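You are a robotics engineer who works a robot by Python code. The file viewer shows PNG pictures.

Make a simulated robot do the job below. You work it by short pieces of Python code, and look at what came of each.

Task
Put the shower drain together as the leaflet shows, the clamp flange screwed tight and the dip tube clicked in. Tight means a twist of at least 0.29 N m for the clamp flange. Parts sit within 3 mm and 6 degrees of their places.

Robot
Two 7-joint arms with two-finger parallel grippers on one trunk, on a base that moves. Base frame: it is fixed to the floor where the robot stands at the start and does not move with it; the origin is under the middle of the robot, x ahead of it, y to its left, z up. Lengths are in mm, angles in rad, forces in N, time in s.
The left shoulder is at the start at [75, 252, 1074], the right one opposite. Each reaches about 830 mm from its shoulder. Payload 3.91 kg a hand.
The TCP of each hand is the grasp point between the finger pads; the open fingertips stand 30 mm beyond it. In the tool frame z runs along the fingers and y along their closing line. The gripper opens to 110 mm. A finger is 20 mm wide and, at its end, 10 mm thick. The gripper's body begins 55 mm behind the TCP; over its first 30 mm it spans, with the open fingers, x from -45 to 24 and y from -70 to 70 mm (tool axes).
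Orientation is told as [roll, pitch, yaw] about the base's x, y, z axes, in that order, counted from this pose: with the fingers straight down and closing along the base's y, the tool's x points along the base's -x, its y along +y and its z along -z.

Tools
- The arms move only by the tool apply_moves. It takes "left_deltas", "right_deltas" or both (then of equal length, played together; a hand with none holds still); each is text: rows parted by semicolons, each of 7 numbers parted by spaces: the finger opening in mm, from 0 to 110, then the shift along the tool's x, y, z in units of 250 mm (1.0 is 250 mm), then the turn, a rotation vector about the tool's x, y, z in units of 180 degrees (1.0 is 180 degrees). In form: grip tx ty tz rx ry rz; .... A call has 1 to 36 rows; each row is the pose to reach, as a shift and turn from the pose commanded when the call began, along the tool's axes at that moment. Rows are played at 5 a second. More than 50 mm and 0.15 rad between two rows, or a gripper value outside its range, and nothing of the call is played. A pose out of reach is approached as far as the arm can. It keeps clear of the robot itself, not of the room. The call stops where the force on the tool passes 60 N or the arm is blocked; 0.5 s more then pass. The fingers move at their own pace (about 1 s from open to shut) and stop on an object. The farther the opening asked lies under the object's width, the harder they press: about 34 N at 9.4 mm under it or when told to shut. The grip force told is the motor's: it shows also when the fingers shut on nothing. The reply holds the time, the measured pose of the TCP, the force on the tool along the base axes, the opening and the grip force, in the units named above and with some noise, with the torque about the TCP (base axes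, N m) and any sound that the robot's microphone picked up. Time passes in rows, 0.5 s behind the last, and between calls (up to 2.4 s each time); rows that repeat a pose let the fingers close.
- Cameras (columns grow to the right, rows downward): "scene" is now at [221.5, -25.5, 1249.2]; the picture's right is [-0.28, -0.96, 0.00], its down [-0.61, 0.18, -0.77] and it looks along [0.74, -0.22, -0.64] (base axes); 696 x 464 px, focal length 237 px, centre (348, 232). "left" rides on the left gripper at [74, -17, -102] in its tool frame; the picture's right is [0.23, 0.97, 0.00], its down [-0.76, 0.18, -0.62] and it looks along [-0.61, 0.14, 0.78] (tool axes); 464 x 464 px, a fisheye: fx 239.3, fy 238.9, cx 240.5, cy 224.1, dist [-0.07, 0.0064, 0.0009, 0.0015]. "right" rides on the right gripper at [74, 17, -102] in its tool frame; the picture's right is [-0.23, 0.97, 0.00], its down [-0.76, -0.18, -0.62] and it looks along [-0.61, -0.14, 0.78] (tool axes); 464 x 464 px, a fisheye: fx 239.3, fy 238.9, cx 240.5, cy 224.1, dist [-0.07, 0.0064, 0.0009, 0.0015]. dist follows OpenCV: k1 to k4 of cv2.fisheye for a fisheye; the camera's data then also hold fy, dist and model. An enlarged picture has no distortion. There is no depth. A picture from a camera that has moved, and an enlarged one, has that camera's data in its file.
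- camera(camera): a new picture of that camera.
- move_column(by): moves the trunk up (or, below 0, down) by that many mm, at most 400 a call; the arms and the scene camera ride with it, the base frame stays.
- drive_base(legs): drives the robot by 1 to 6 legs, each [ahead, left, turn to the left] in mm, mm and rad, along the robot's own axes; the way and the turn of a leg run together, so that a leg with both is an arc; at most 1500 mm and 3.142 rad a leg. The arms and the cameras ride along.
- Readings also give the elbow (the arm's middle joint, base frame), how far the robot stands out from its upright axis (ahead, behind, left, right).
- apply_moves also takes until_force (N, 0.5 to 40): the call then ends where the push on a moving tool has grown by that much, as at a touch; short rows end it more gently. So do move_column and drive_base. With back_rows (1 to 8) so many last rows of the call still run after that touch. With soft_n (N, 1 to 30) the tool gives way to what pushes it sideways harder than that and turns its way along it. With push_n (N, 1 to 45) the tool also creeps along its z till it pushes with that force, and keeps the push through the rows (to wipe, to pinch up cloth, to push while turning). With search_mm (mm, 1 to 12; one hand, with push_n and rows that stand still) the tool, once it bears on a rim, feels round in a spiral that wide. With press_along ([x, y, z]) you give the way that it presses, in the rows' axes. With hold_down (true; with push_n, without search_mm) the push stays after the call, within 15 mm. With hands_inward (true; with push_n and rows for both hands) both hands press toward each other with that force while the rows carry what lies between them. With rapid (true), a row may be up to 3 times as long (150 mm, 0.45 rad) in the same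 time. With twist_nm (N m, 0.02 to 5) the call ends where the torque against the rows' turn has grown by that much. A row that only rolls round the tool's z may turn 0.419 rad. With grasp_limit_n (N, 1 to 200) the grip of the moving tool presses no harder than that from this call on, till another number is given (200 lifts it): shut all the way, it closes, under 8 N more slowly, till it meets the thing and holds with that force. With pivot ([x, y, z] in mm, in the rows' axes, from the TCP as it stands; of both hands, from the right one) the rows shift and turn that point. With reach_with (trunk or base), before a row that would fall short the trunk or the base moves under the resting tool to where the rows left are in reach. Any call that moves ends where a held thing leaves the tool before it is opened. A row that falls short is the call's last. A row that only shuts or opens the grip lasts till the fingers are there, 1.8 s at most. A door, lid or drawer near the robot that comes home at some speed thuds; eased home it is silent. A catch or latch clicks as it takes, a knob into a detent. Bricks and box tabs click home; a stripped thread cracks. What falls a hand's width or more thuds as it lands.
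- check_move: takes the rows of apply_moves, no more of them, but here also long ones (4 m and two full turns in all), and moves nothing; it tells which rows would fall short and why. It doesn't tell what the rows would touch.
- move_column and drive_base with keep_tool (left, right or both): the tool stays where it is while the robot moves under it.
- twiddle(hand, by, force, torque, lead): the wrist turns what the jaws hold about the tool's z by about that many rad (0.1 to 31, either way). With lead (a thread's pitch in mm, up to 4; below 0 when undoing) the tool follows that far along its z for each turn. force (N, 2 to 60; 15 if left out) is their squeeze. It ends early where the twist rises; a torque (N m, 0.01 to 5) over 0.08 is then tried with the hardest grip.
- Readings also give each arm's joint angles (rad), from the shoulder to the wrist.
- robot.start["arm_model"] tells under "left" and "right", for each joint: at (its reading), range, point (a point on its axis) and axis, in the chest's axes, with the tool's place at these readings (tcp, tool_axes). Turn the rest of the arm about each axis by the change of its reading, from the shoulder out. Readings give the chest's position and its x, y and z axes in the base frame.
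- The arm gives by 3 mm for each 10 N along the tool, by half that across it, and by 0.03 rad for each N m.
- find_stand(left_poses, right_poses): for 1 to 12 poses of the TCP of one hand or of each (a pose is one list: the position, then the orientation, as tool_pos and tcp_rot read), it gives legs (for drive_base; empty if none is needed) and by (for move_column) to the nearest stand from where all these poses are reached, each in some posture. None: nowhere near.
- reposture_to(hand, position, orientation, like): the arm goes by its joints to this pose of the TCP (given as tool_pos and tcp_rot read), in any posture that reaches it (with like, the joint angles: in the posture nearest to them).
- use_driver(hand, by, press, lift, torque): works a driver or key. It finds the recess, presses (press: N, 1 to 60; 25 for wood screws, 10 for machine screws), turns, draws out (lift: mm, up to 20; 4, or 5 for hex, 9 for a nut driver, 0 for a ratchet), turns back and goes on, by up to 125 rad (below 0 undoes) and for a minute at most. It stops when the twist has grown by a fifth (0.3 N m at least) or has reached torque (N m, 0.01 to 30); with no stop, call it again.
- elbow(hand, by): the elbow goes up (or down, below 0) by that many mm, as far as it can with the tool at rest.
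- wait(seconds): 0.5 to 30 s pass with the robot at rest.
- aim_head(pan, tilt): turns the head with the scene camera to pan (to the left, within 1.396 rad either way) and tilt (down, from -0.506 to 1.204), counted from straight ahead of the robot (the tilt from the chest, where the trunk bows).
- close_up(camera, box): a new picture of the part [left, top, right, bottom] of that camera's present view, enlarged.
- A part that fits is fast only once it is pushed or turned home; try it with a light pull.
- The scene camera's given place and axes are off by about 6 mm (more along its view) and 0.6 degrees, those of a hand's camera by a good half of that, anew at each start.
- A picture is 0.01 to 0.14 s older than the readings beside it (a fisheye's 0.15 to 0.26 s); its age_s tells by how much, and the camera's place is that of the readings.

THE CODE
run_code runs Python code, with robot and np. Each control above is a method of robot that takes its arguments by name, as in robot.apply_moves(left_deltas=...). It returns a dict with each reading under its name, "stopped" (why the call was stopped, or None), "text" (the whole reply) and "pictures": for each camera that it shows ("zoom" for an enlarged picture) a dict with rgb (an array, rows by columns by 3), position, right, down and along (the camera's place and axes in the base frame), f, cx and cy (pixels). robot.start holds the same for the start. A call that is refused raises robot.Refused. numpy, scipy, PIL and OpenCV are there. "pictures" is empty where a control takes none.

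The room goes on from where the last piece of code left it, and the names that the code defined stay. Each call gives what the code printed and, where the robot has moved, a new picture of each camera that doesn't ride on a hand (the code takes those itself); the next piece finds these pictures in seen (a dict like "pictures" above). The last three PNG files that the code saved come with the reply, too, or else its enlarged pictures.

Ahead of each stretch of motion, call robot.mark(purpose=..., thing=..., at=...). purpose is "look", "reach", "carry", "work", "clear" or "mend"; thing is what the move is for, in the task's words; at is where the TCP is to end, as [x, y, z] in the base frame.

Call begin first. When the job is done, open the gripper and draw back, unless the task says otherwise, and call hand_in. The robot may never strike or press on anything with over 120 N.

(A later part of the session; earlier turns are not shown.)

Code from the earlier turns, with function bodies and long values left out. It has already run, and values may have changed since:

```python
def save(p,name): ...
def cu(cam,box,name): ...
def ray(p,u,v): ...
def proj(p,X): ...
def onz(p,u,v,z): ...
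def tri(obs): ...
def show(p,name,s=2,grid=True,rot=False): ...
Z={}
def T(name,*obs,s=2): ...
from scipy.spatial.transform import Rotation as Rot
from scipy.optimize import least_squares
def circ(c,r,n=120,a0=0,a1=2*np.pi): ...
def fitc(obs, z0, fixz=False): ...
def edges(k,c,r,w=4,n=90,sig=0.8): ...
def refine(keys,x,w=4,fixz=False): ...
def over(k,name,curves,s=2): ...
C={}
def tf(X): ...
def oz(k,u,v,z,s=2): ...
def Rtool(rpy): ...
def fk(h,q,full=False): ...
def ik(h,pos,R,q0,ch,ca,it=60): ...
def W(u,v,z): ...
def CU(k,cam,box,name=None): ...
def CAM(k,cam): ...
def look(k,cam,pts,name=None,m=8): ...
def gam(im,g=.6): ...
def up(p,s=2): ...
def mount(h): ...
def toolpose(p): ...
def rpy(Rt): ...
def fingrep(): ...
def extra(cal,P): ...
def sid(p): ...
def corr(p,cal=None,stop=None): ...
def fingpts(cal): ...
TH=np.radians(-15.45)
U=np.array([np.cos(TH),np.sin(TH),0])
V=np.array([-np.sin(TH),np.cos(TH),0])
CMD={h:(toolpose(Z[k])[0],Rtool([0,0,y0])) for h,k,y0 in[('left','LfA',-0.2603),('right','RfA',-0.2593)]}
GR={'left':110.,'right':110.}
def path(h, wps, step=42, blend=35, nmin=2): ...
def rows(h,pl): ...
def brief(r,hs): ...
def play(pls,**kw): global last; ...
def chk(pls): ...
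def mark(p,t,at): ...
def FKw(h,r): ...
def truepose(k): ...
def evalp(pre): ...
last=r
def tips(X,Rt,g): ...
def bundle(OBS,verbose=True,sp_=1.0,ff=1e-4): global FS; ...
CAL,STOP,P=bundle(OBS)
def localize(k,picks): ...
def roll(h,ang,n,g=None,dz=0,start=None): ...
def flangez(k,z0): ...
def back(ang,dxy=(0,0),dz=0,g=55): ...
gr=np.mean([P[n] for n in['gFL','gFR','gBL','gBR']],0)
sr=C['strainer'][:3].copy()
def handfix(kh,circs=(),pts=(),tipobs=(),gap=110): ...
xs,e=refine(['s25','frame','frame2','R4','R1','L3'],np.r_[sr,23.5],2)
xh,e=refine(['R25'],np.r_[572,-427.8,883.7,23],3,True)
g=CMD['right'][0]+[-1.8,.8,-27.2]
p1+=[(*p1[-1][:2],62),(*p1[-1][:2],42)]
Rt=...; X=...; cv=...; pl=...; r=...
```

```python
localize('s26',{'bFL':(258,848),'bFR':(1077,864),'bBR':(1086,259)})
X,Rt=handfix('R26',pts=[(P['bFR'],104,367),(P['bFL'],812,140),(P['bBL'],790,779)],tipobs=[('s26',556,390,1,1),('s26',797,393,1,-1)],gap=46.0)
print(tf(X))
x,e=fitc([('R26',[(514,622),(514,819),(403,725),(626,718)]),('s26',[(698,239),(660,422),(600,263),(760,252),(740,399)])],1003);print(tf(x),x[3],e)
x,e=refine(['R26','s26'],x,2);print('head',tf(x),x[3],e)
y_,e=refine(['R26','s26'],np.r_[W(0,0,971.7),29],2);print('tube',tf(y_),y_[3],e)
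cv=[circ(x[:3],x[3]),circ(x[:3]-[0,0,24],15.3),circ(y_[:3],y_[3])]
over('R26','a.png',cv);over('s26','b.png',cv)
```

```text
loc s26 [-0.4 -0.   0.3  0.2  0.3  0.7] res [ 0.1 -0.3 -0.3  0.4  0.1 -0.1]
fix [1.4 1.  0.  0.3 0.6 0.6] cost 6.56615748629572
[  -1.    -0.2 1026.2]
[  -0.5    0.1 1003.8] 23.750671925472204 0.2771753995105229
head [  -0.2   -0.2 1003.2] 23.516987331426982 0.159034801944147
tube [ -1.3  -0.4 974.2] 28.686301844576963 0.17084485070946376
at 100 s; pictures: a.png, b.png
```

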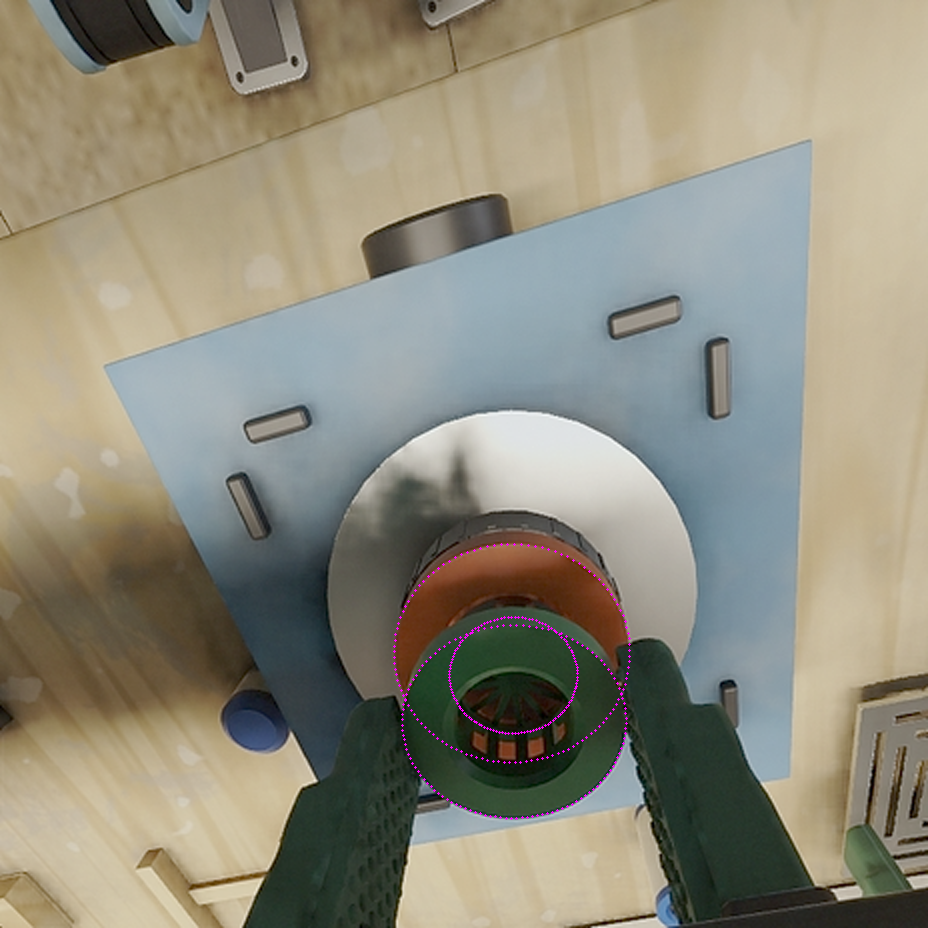

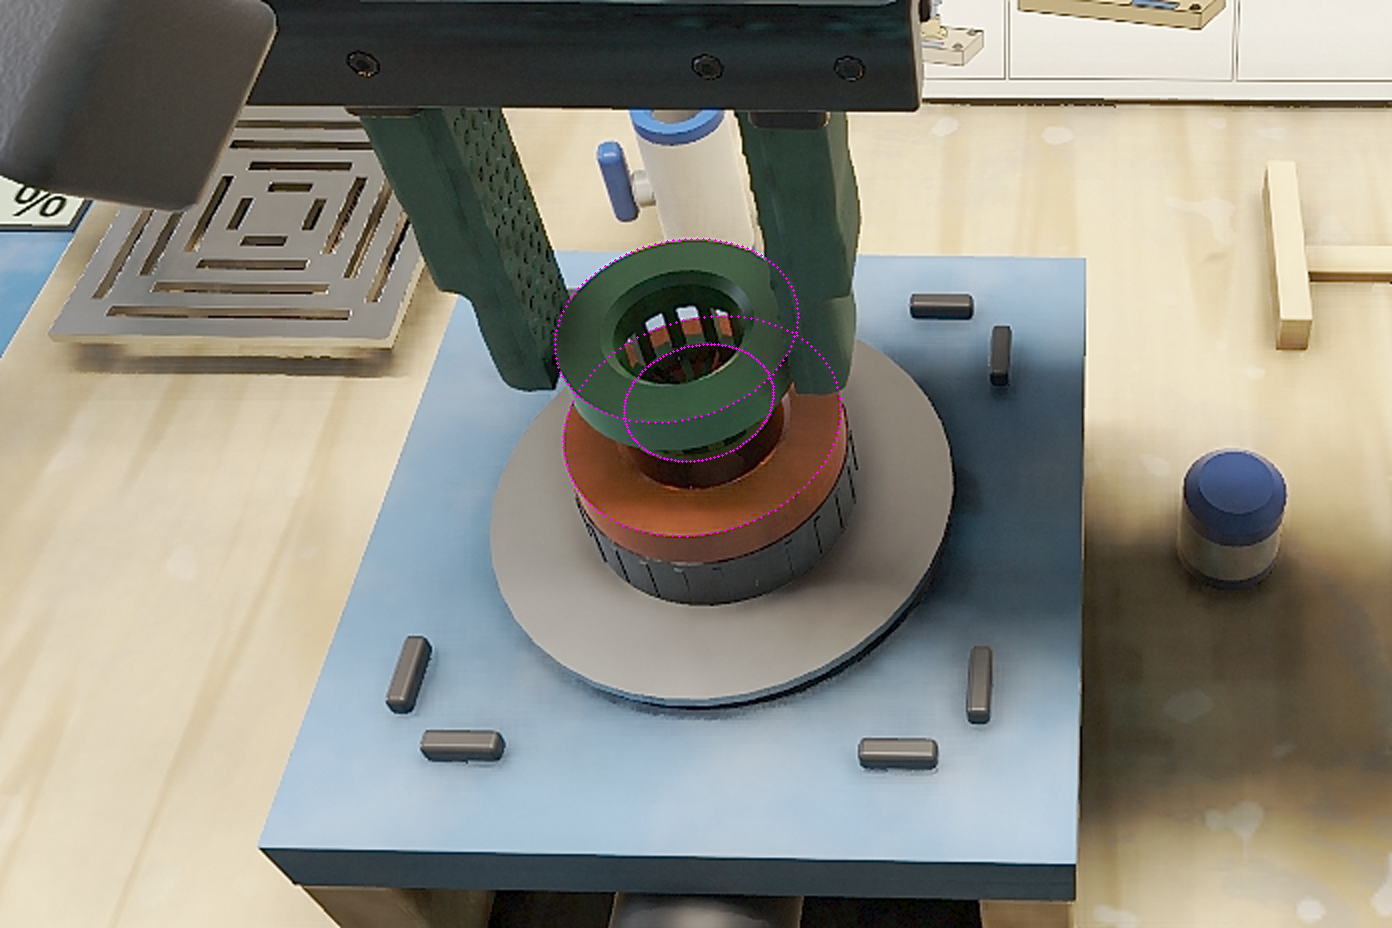

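```python
c0=CMD['right'][0].copy();Rc=CMD['right'][1].copy();print(FKw('right',last))
mark('carry','strainer',c0-[0,0,23])
r=play({'right':path('right',[(c0-[0,0,27],None,None)],step=3.6)},until_force=4);print(FKw('right',r))
CU('s27','scene',[240,205,350,300]);Z['s27']['rgb']=gam(Z['s27']['rgb'],.6)
over('s27','a.png',[circ(W(0,0,980),23.5),circ(W(0,0,972),23.5)])
fc=np.mean([P[n] for n in['fFL','fFR','fBL','fBR']],0)
dv=(P['fFL']-P['fFR']+P['fBL']-P['fBR']);du=(P['fBL']-P['fFL']+P['fBR']-P['fFR'])
FY=(np.arctan2(du[1],du[0])+np.arctan2(dv[1],dv[0])-np.pi/2)/2;print(fc,np.degrees(FY))
fu=np.array([np.cos(FY),np.sin(FY),0]);fv=np.array([-np.sin(FY),np.cos(FY),0])
for obs in [[('R4',469,733),('frame2',693,181),('frame',672,195),('s25',234,460)],[('R4',342,439),('frame2',1015,641)]]:
    Xp,e=tri([(corr(Z[k]),u/2-.25,v/2-.25) for k,u,v in obs]);d=Xp-fc;print('ledge',d@fu,d@fv,d[2],e)
```

```text
(array([ 647.9,    6.7, 1025.4]), array([ 0. ,  0. , -0.3]))
t 102.8 stopped: stopped in row 10 (right hand): the force on the tool changed by as much as was asked; the commanded pose now lies on the row's line, as far along as the tool got
right [649.6, 6.8, 1004.8] [-0.001, 0.002, -0.267] F [0.8, -0.4, -0.6] M [0.0, -0.02, -0.01] gap 46.0 12.9 q [2.421, -0.017, -1.524, 1.562, -1.267, 1.613, -1.543] | cmd [ 649.6    6.8 1004.8]
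  > right joints allow a turn about the tool's z of: [4.014, -1.396]
  > stopped in row 10 (right hand): the force on the tool changed by as much as was asked; the commanded pose now lies on the row's line, as far along as the tool got
(array([ 647.7,    6.7, 1004.7]), array([ 0. ,  0. , -0.3]))
[ 548.4 -285.9  909.1] -6.5223278479675795
ledge 45.95526976051421 -46.338658944573815 -5.015768106855603 [0.1, 0.1, 0.2, 0.0]
ledge -46.56631187900491 -45.79027218238049 -4.112029277445913 [0.4, 0.4]
at 103 s; pictures: scene, a.png
```

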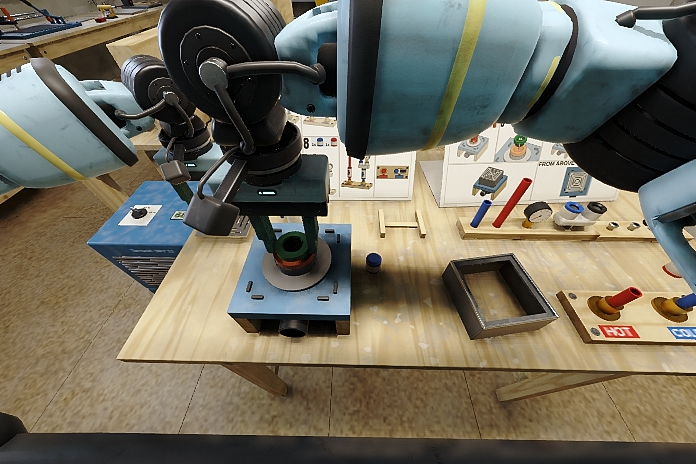

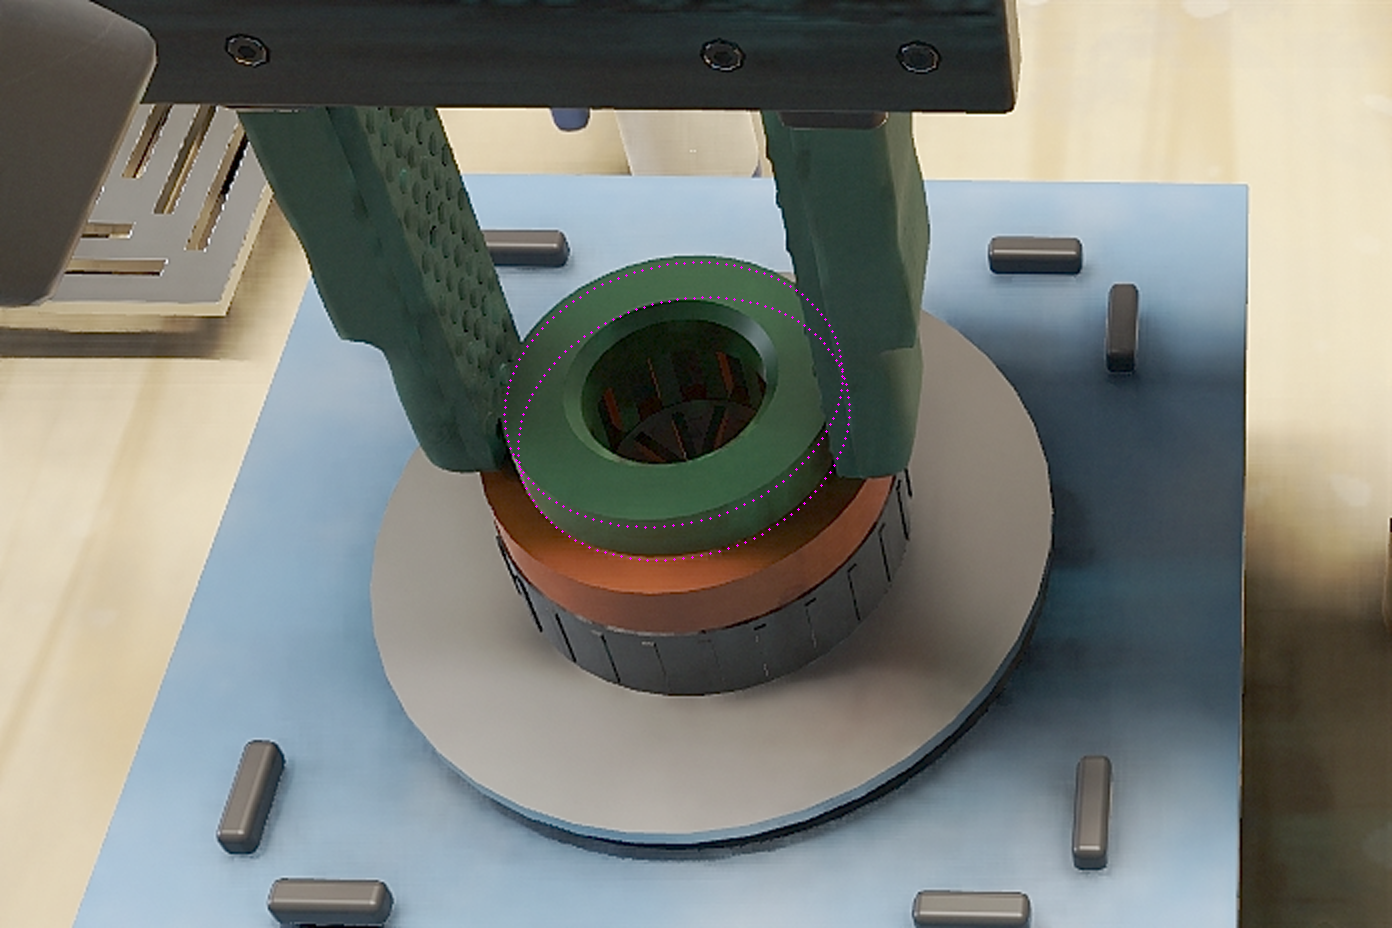

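```python
CMD['right']=(np.r_[c0[:2],1005.3],Rc)
fg=fc-fv*50.9
mark('clear','strainer',fg+[0,0,50])
pl=[(*CMD['right'],62)];GR['right']=62
pl+=path('right',[(CMD['right'][0]+[0,0,38],None,62),(np.r_[fg[:2],1020],FY,34),(fg+[0,0,50],FY,34)],step=45)
chk({'right':pl});r=play({'right':pl})
look('R28','right',[P[n] for n in['fFR','fBL','fBR']]+[fc],None,12)
CU('s28','scene',[425,225,605,350])
X,Rt=toolpose(Z['R28']);print(X,rpy(Rt).round(4).tolist(),FY)
cv=[tips(X,Rt,33.5),np.array([P[n] for n in P if 'f' in n[:3]])]
over('R28','a.png',cv);over('s28','b.png',cv)
CU('s29','scene',[240,205,350,300])
over('s29','c.png',[circ(W(0,0,980),23.5),circ(W(0,0,972),23.5)])
```

```text
every row is in reach
t 106.1 stopped: None
right [543.0, -336.8, 956.5] [0.004, -0.003, -0.113] F [-0.2, -0.2, -0.9] M [-0.01, 0.04, 0.0] gap 33.8 0.1 q [2.243, 1.1, -1.463, 2.241, -1.391, 1.702, -2.133] | cmd [ 542.6 -336.5  959.1]
  > right joints allow a turn about the tool's z of: [5.061, -0.873]
[ 542.1 -335.4  955.5] [0.0027, -0.0015, -0.1118] -0.11383609584155041
at 106 s; pictures: scene, a.png, b.png, c.png
```

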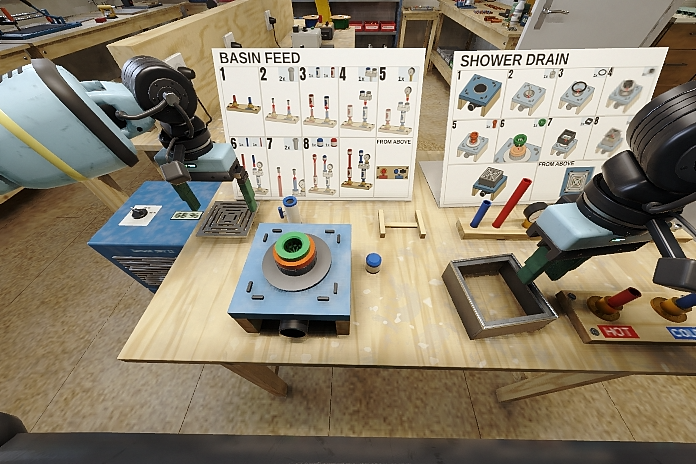

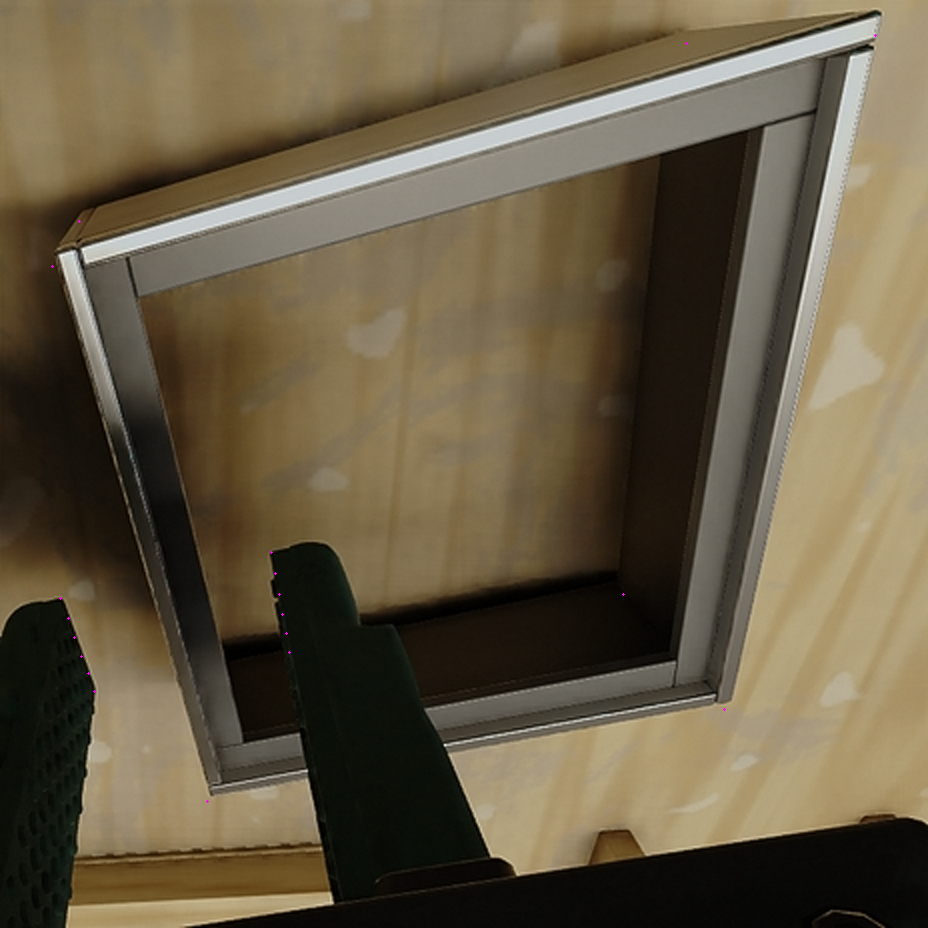

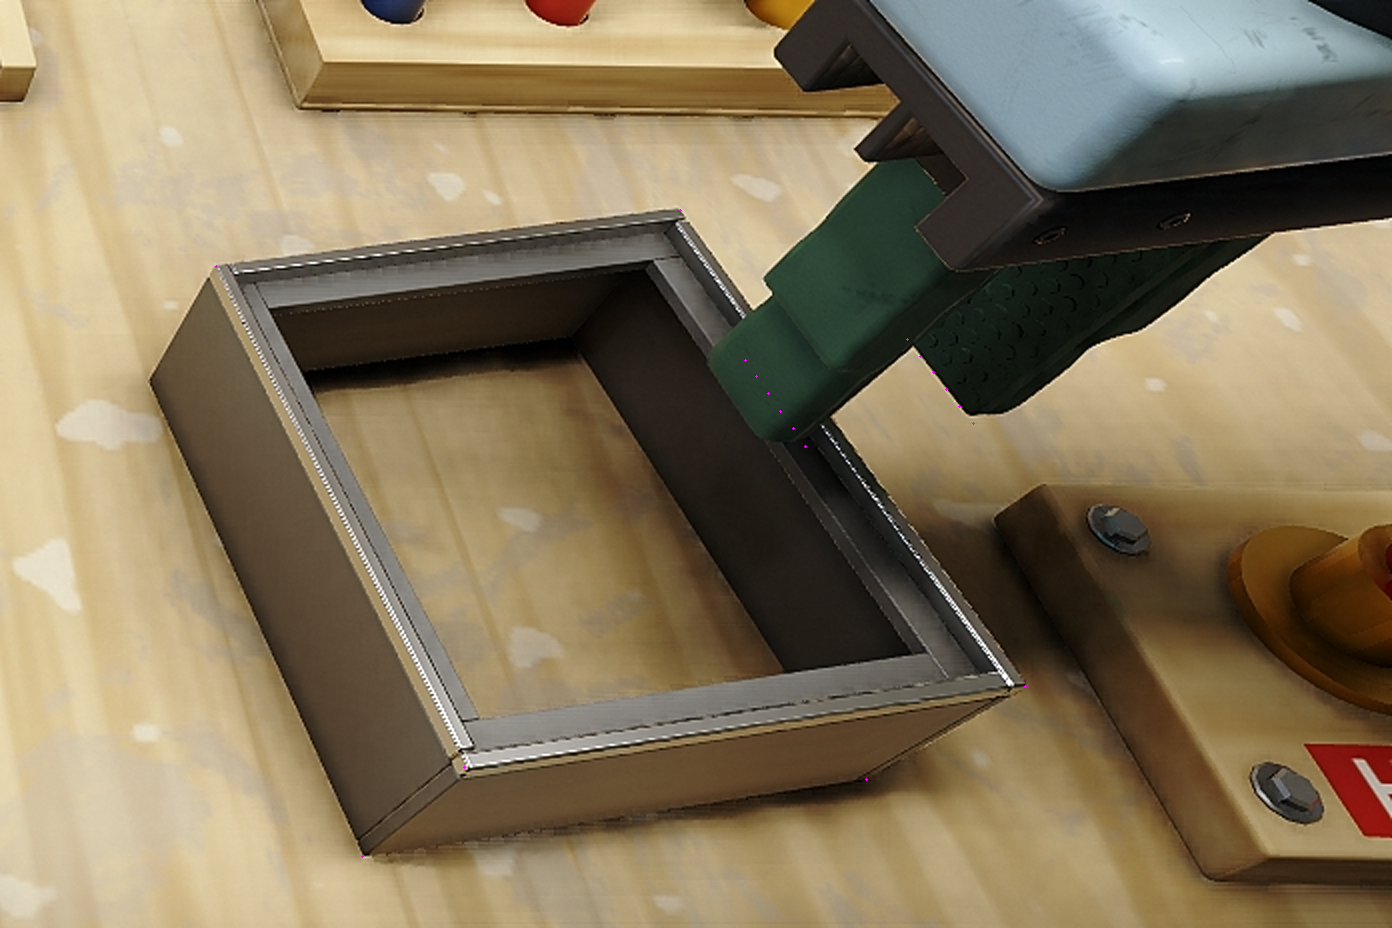

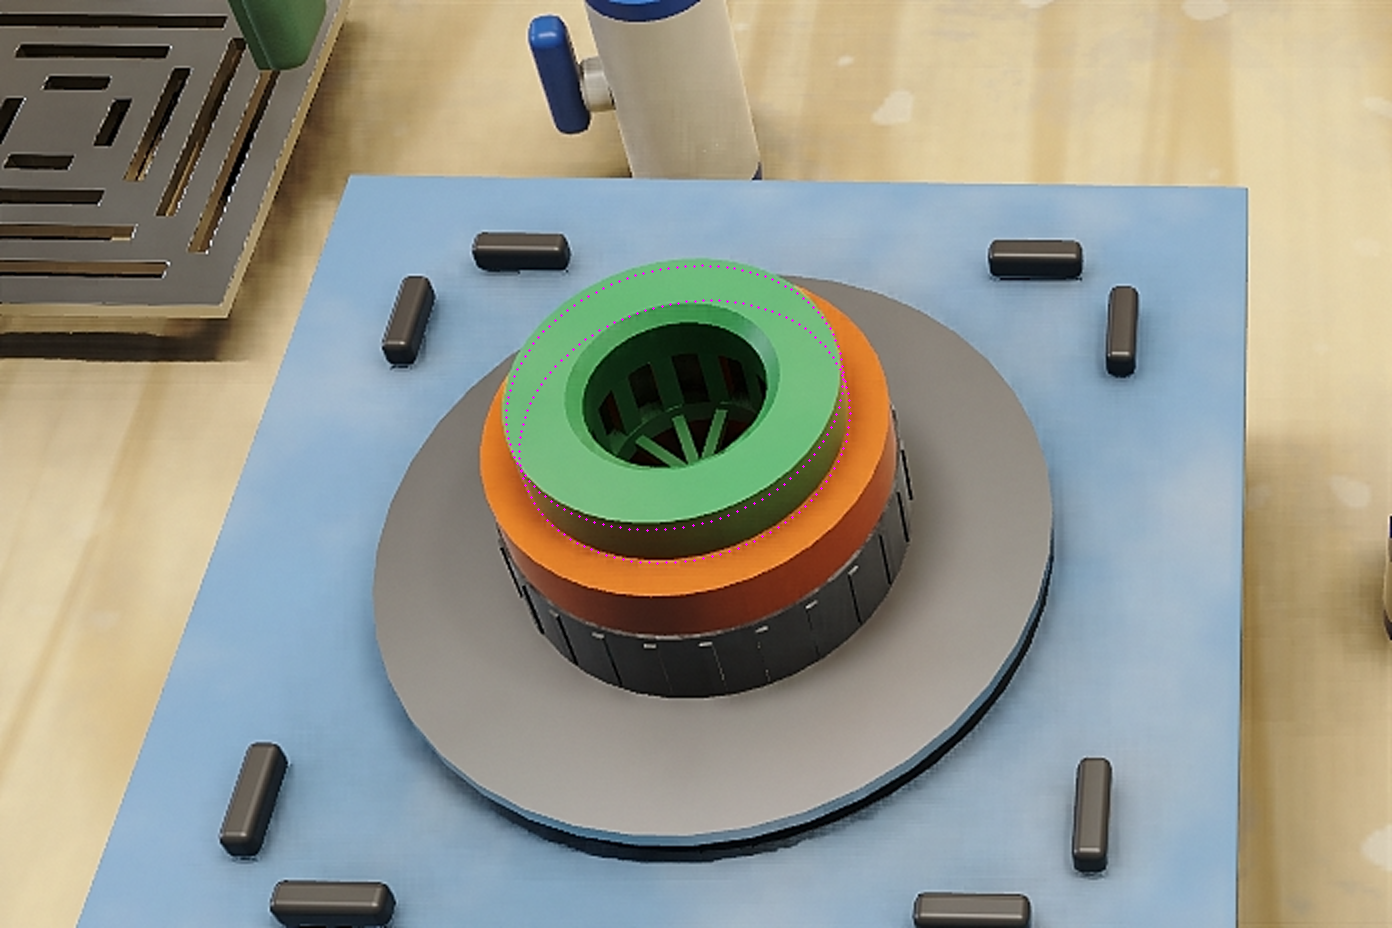

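```python
X,Rt=handfix('R28',pts=[(P['fFR'],55,251),(P['fFL'],882,12),(P['fBL'],732,701),(P['fBR'],210,796)],tipobs=[('s28',970,414,1,-1)],gap=33.8)
d=fg+[0,0,15]-X;print(X,d,rpy(Rt))
g=CMD['right'][0]+d
mark('reach','frame',g)
p1=path('right',[(g,None,28)],step=22)
p1+=[(*p1[-1][:2],28),(*p1[-1][:2],0)]
r=play({'right':p1})
if 6<r['right_finger_gap']<12 and not r['stopped']:
    mark('carry','frame',W(0,-51,1003))
    o=np.array([0.2,-.2,0])
    pl={'right':path('right',[(np.r_[g[:2],1055],None,None),(W(-8,-200,1070),(FY+TH)/2,None),(W(0,-50.9,1070)+o,TH,None),(W(0,-50.9,1020)+o,None,None)],blend=24,step=36)}
    chk(pl);r=play(pl)
    look('R30','right',[P[n] for n in['bFR','bBL','bBR']]+[W(-60,60,945)],None,5)
    CU('s30','scene',[205,180,380,330])
    X,Rt=toolpose(Z['R30'])
    for k in['R30','s30']: Z[k]['rgb']=gam(Z[k]['rgb'],.6)
    def sq(c,h,yaw=TH,n=25):
        a=np.array([np.cos(yaw),np.sin(yaw),0]);b=np.array([-np.sin(yaw),np.cos(yaw),0]);t=np.linspace(-h,h,n)[:,None]
        return np.vstack([c+a*h+b*t,c-a*h+b*t,c+b*h+a*t,c-b*h+a*t])
    cv=[sq(W(0,0,1005),55.7),sq(W(0,0,955),55.7),np.array([P[n] for n in['bFL','bFR','bBL','bBR']])]
    over('R30','a.png',cv);over('s30','b.png',cv)
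```

```text
fix [-0.4  1.9  1.   0.8 -0.8  1.1] cost 5.93226721670127
[ 543.8 -336.5  955.8] [ -1.2   0.  -31.7] [ 0.  -0.  -0.1]
t 107.5 stopped: None
right [542.8, -335.7, 925.4] [0.004, -0.003, -0.113] F [-0.3, -0.4, 1.0] M [-0.03, 0.03, 0.02] gap 9.3 34.2 q [2.175, 1.112, -1.491, 2.265, -1.468, 1.651, -2.131] | cmd [ 541.4 -336.4  927.4]
  > left_mean force: [-0.15, 0.19, 0.08]
  > right_mean force: [-0.11, 0.09, -0.14]
  > right joints allow a turn about the tool's z of: [5.061, -0.873]
every row is in reach
t 111.1 stopped: None
right [635.3, -43.2, 1019.3] [0.003, 0.004, -0.269] F [-0.3, -0.5, -2.0] M [-0.09, 0.01, 0.01] gap 9.3 34.3 q [2.442, 0.136, -1.506, 1.703, -1.237, 1.628, -1.546] | cmd [ 636.   -42.2 1020. ]
  > right joints allow a turn about the tool's z of: [4.887, -1.396]
at 111 s; pictures: scene, a.png, b.png
```

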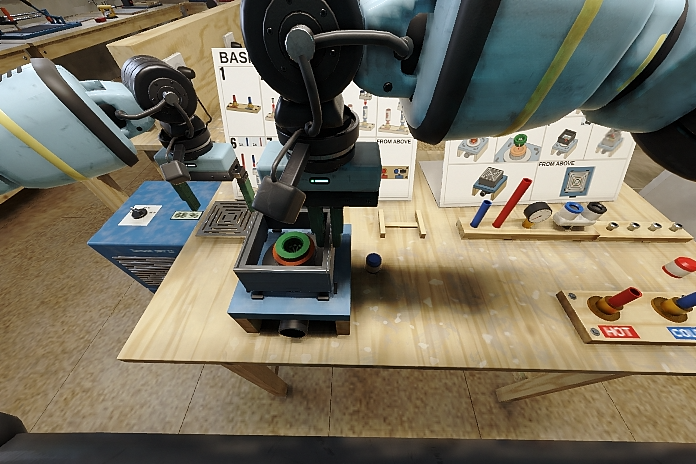

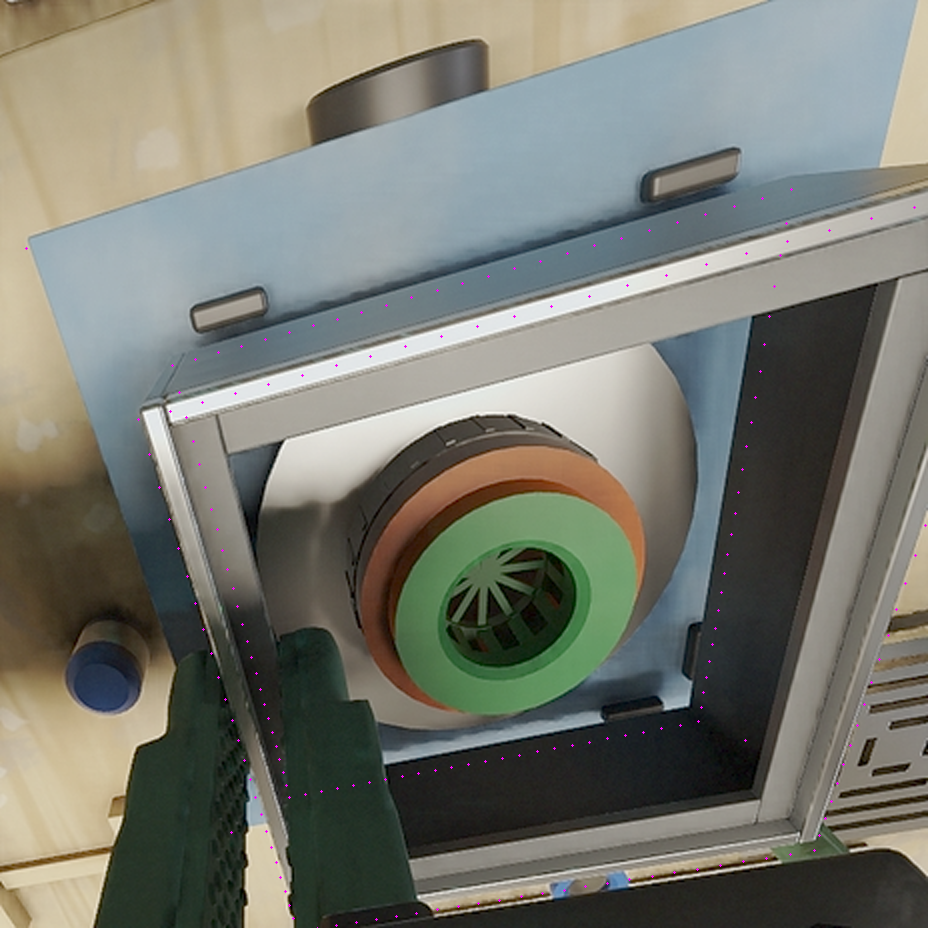

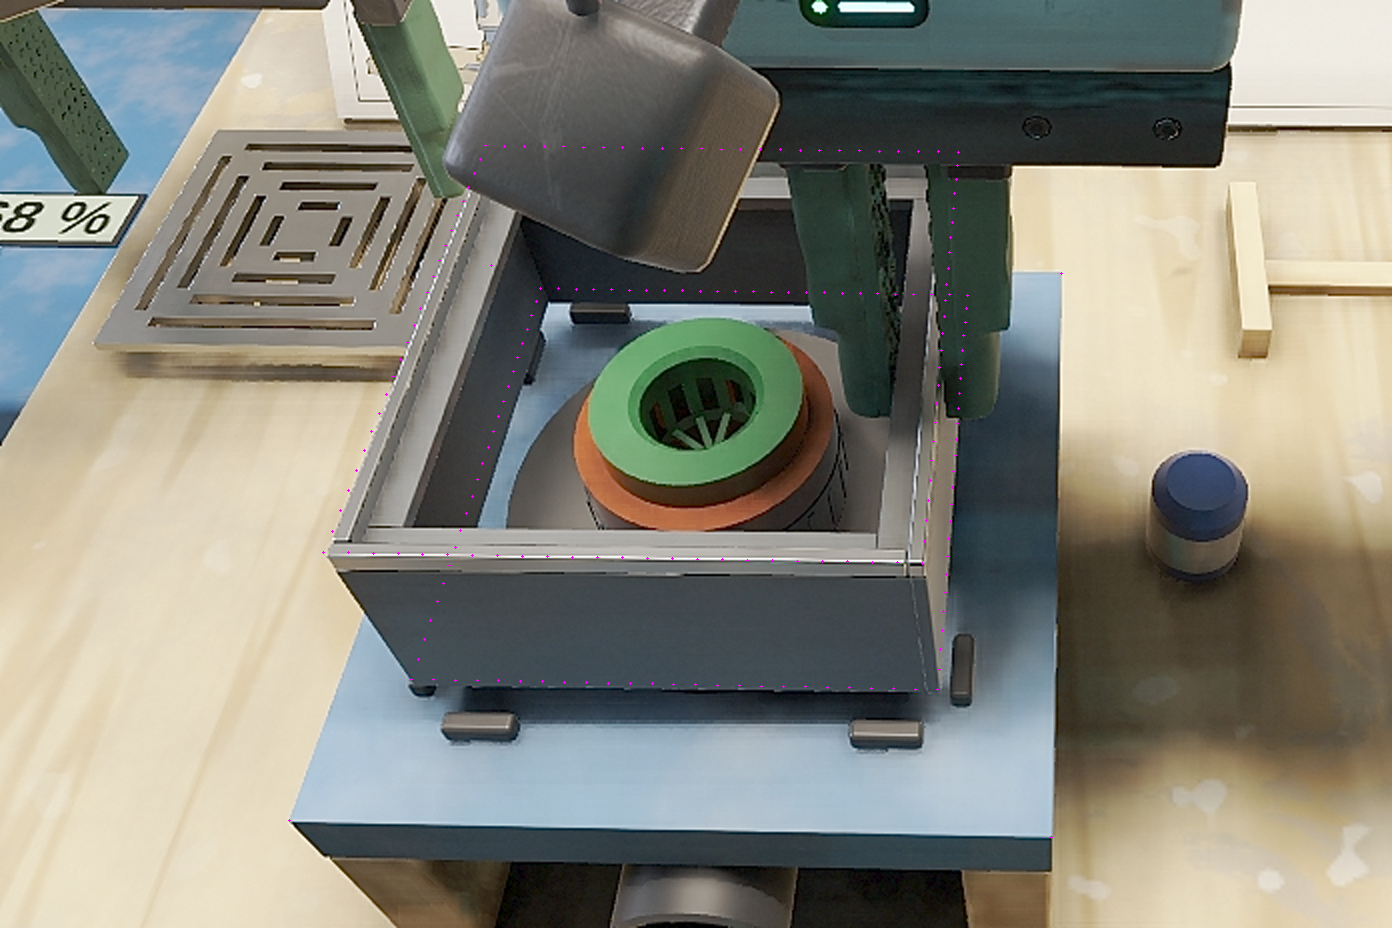

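```python
localize('s30',{'bFL':(290,822),'bFR':(1053,837),'bBR':(1062,273)})
xs,e=refine(['s29','s30'],np.r_[W(0,0,981),23.5],3,True);print(tf(xs),xs[3])
xh,e=fitc([('R30',[(395,625),(637,580),(535,492),(490,714)])],981,True)
X,Rt=handfix('R30',[(xs,edges('R30',xh[:3],xh[3],2))],pts=[(P['bFR'],28,238)],tipobs=[('s30',890,416,1,1)],gap=9.3);print(tf(X))
h=55.7
FO=[('s30',328,556,[-h,h,50]),('s30',926,563,[-h,-h,50]),('s30',418,683,[-h,h,0]),('s30',943,691,[-h,-h,0]),('s30',548,301,[52.7,52.7,0]),
('R30',138,408,[-h,-h,50]),('R30',819,843,[h,h,50]),('R30',166,357,[-h,-h,0]),('R30',793,175,[-h,h,0]),('R30',692,707,[52.7,52.7,0]),('R30',228,455,[-46.1,-46.1,45.5]),('R30',896,278,[-46.1,46.1,45.5]),('R30',757,799,[46.1,46.1,45.5])]
RT=np.stack([U,V,[0,0,1]],1)
def posefit(FO,z0):
    def f(x): return np.concatenate([proj(corr(Z[k]),W(*x[:3])+RT@Rot.from_rotvec(x[3:]/1000).apply(m))[0]-[u/2-.25,v/2-.25] for k,u,v,m in FO])
    o=least_squares(f,np.r_[0,0,z0,0,0,0],loss='soft_l1');print('pose',o.x,'res',o.fun);return o.x
xf=posefit(FO,955)
```

```text
loc s30 [-0.3  0.1  0.3  0.1  0.1  0.6] res [ 0.1 -0.4 -0.1  0.4 -0.1 -0.1]
[  0.6   0.6 981. ] 23.544351970204126
fix [-0.1  1.3  0.7 -0.1 -0.2 -0.8] cost 10.082088893187516
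[   0.1  -51.1 1018.9]
pose [ -0.   -0.  953.8   2.4   2.6   5.5] res [-0.1  0.1  0.5  0.8 -1.8 -0.1 -1.1 -0.1  0.7  0.  -0.2  0.8 -2.2 -1.3
  3.   0.3 -0.9  0.9 -1.5 -0.5 -2.4  0.3  1.8 -1.4  2.8  1.1]
at 111 s; pictures: none, as the robot has not moved
```

```python
c0=CMD['right'][0].copy();print(FKw('right',last))
mark('carry','frame',c0-[0,0,16])
r=play({'right':path('right',[(c0-[0,0,18],TH-.003,None)],step=4.5)});print(FKw('right',r))
CU('s31','scene',[205,180,380,330]);Z['s31']['rgb']=gam(Z['s31']['rgb'],.6)
over('s31','a.png',[sq(W(0,0,987.6),55.7),sq(W(0,0,937.6),55.7)])
look('L31','left',[P[n] for n in['gFL','gFR','gBL','gBR']],None,22)
CU('s32','scene',[165,165,285,250])
X,Rt=toolpose(Z['L31']);print(X,rpy(Rt).round(4).tolist())
cv=[tips(X,Rt,106.5),np.array([P[n] for n in P if n[0] in 'gb'])]
over('L31','b.png',cv);over('s32','c.png',cv)
```

```text
(array([ 635. ,  -42.5, 1019.4]), array([ 0. ,  0. , -0.3]))
t 112.7 stopped: None
right [636.1, -42.2, 1005.3] [0.003, 0.001, -0.267] F [-0.7, -1.3, 7.3] M [-0.08, -0.08, -0.01] gap 9.3 34.2 q [2.436, 0.138, -1.539, 1.723, -1.251, 1.592, -1.541] | cmd [ 636.   -42.2 1002. ]
  > right joints allow a turn about the tool's z of: [4.887, -1.396]
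(array([ 634.8,  -42.2, 1005.1]), array([ 0. , -0. , -0.3]))
[844.4 140.7 934.4] [-0.0025, -0.0011, -0.2692]
at 113 s; pictures: scene, a.png, b.png, c.png
```

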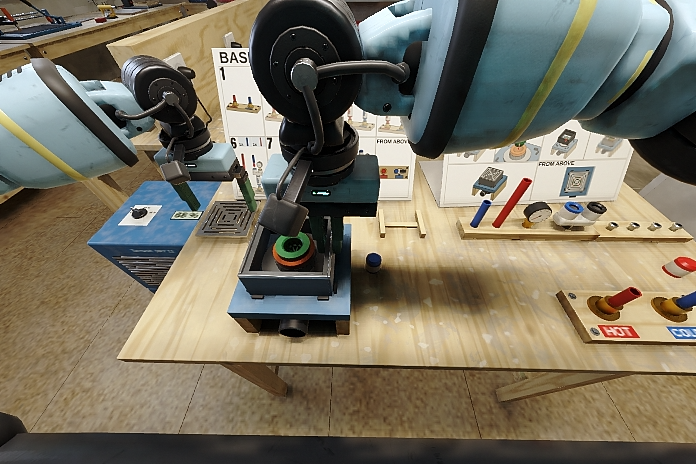

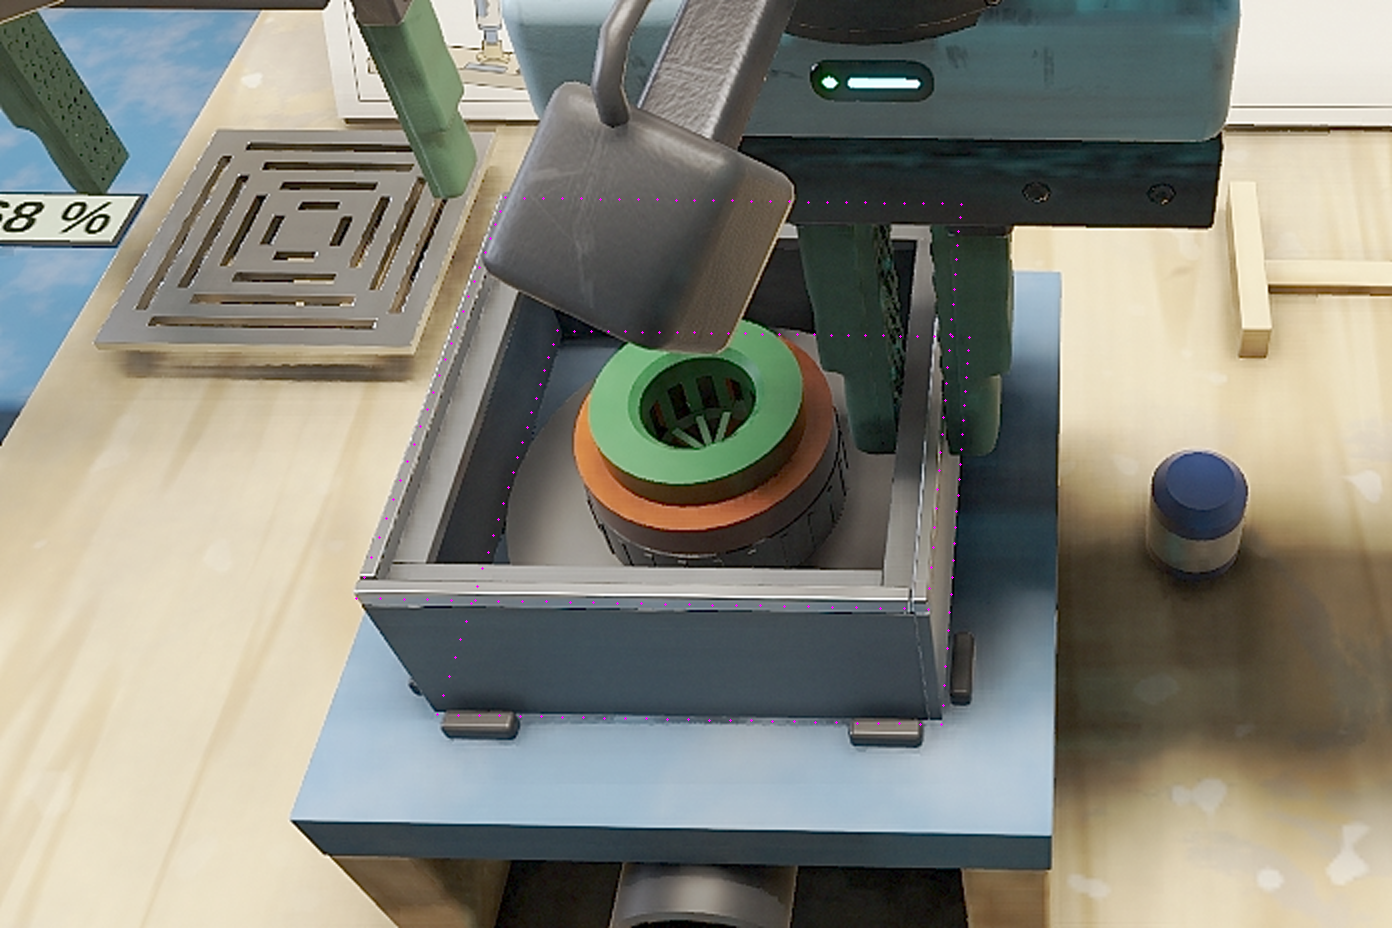

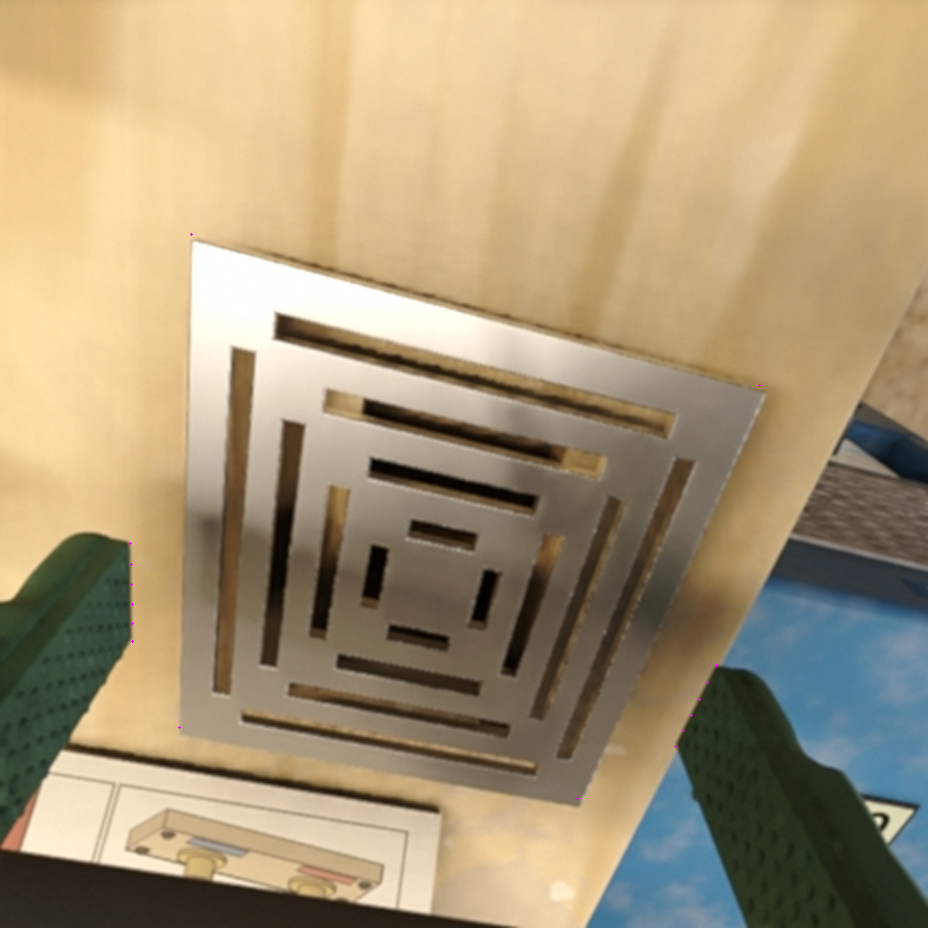

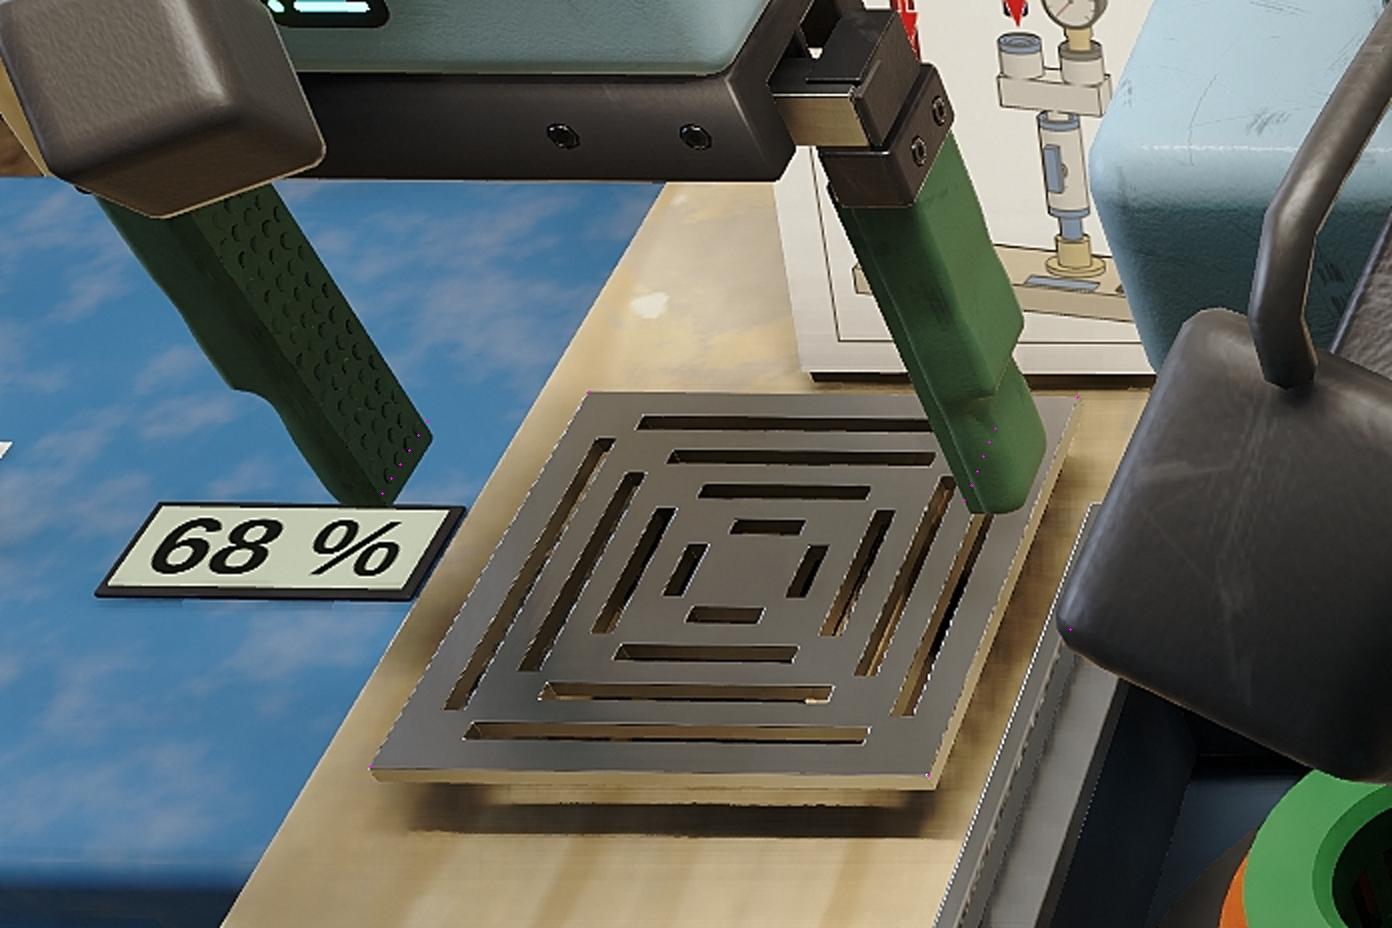

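```python
localize('s32',{'gFL':(370,768),'gFR':(929,776),'gBL':(589,392),'gBR':(1079,397)})
X,Rt=handfix('L31',pts=[(P['gFR'],193,239),(P['gFL'],766,393),(P['gBL'],581,806),(P['gBR'],180,735)],tipobs=[('s32',434,438,-1,1),('s32',970,513,1,-1)],gap=107.1)
print(X,gr-X,rpy(Rt).round(4).tolist(),FKw('left',last))
print('thick',[proj(corr(Z['s32']),P['gFR']-[0,0,t])*2 for t in(3,4,5)])
g=CMD['left'][0]+(gr+[0,0,26.6]-X)
mark('reach','grate',g)
cr=CMD['right'][0]+[0,0,3]
pR=[(cr,CMD['right'][1],20)]*3
sv=CMD['right'];CMD['right']=(cr,sv[1]);GR['right']=20
pR+=path('right',[(cr+[0,0,55],None,20),(W(-40,-300,1075),TH,60)],blend=25,step=42);CMD['right']=sv
pL=path('left',[(g+[0,0,12],None,110),(g,None,110)],step=10)
pL=[(*CMD['left'],110)]*(len(pR)-len(pL))+pL
pl={'left':pL,'right':pR};chk(pl);r=play(pl);print(FKw('left',last))
look('L33','left',[P[n] for n in['gFL','gFR','gBL','gBR']],None,12)
CU('s33','scene',[175,180,285,255])
X,Rt=toolpose(Z['L33']);print(X,rpy(Rt).round(4).tolist())
cv=[tips(X,Rt,106.5),np.array([P[n] for n in P if n[0] in 'gb'])]
over('L33','a.png',cv);over('s33','b.png',cv)
CU('s34','scene',[215,195,370,330],'c.png')
```

```text
loc s32 [-0.5 -0.1  0.9  0.  -0.   0.1] res [ 0.3 -0.3 -0.   0.1  0.1  0.  -0.4  0.2]
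fix [-0.5 -2.1  1.5  0.1 -0.1 -0.8] cost 6.076997454652971
[843.6 140.2 931.9] [ -1.7   0.2 -54.6] [-0.003, -0.0011, -0.2687] (array([842.1, 139.8, 933.1]), array([-0. ,  0. , -0.3]))
thick [array([[933.8, 786.2]]), array([[935.6, 789.7]]), array([[937.4, 793.2]])]
every row is in reach
t 115.8 stopped: None
left [840.6, 140.1, 906.4] [-0.002, 0.001, -0.266] F [-0.2, -0.2, 0.2] M [-0.02, 0.0, 0.02] gap 107.1 0.0 q [2.119, 0.794, -1.496, 1.592, -1.571, 1.641, -2.351] | cmd [840.2 140.6 907.3]
right [531.0, -271.4, 1073.6] [0.0, -0.003, -0.269] F [-0.2, -0.1, -0.1] M [0.0, -0.02, -0.01] gap 60.6 0.1 q [2.515, 0.885, -1.363, 2.162, -1.065, 1.838, -1.761] | cmd [ 530.9 -271.5 1075. ]
  > left joints allow a turn about the tool's z of: [0.524, -5.236]
  > right joints allow a turn about the tool's z of: [4.887, -1.222]
(array([840.7, 140.3, 907. ]), array([-0. , -0. , -0.3]))
[842.9 140.4 905.8] [-0.0026, -0.0009, -0.2678]
at 116 s; pictures: scene, a.png, b.png, c.png
```

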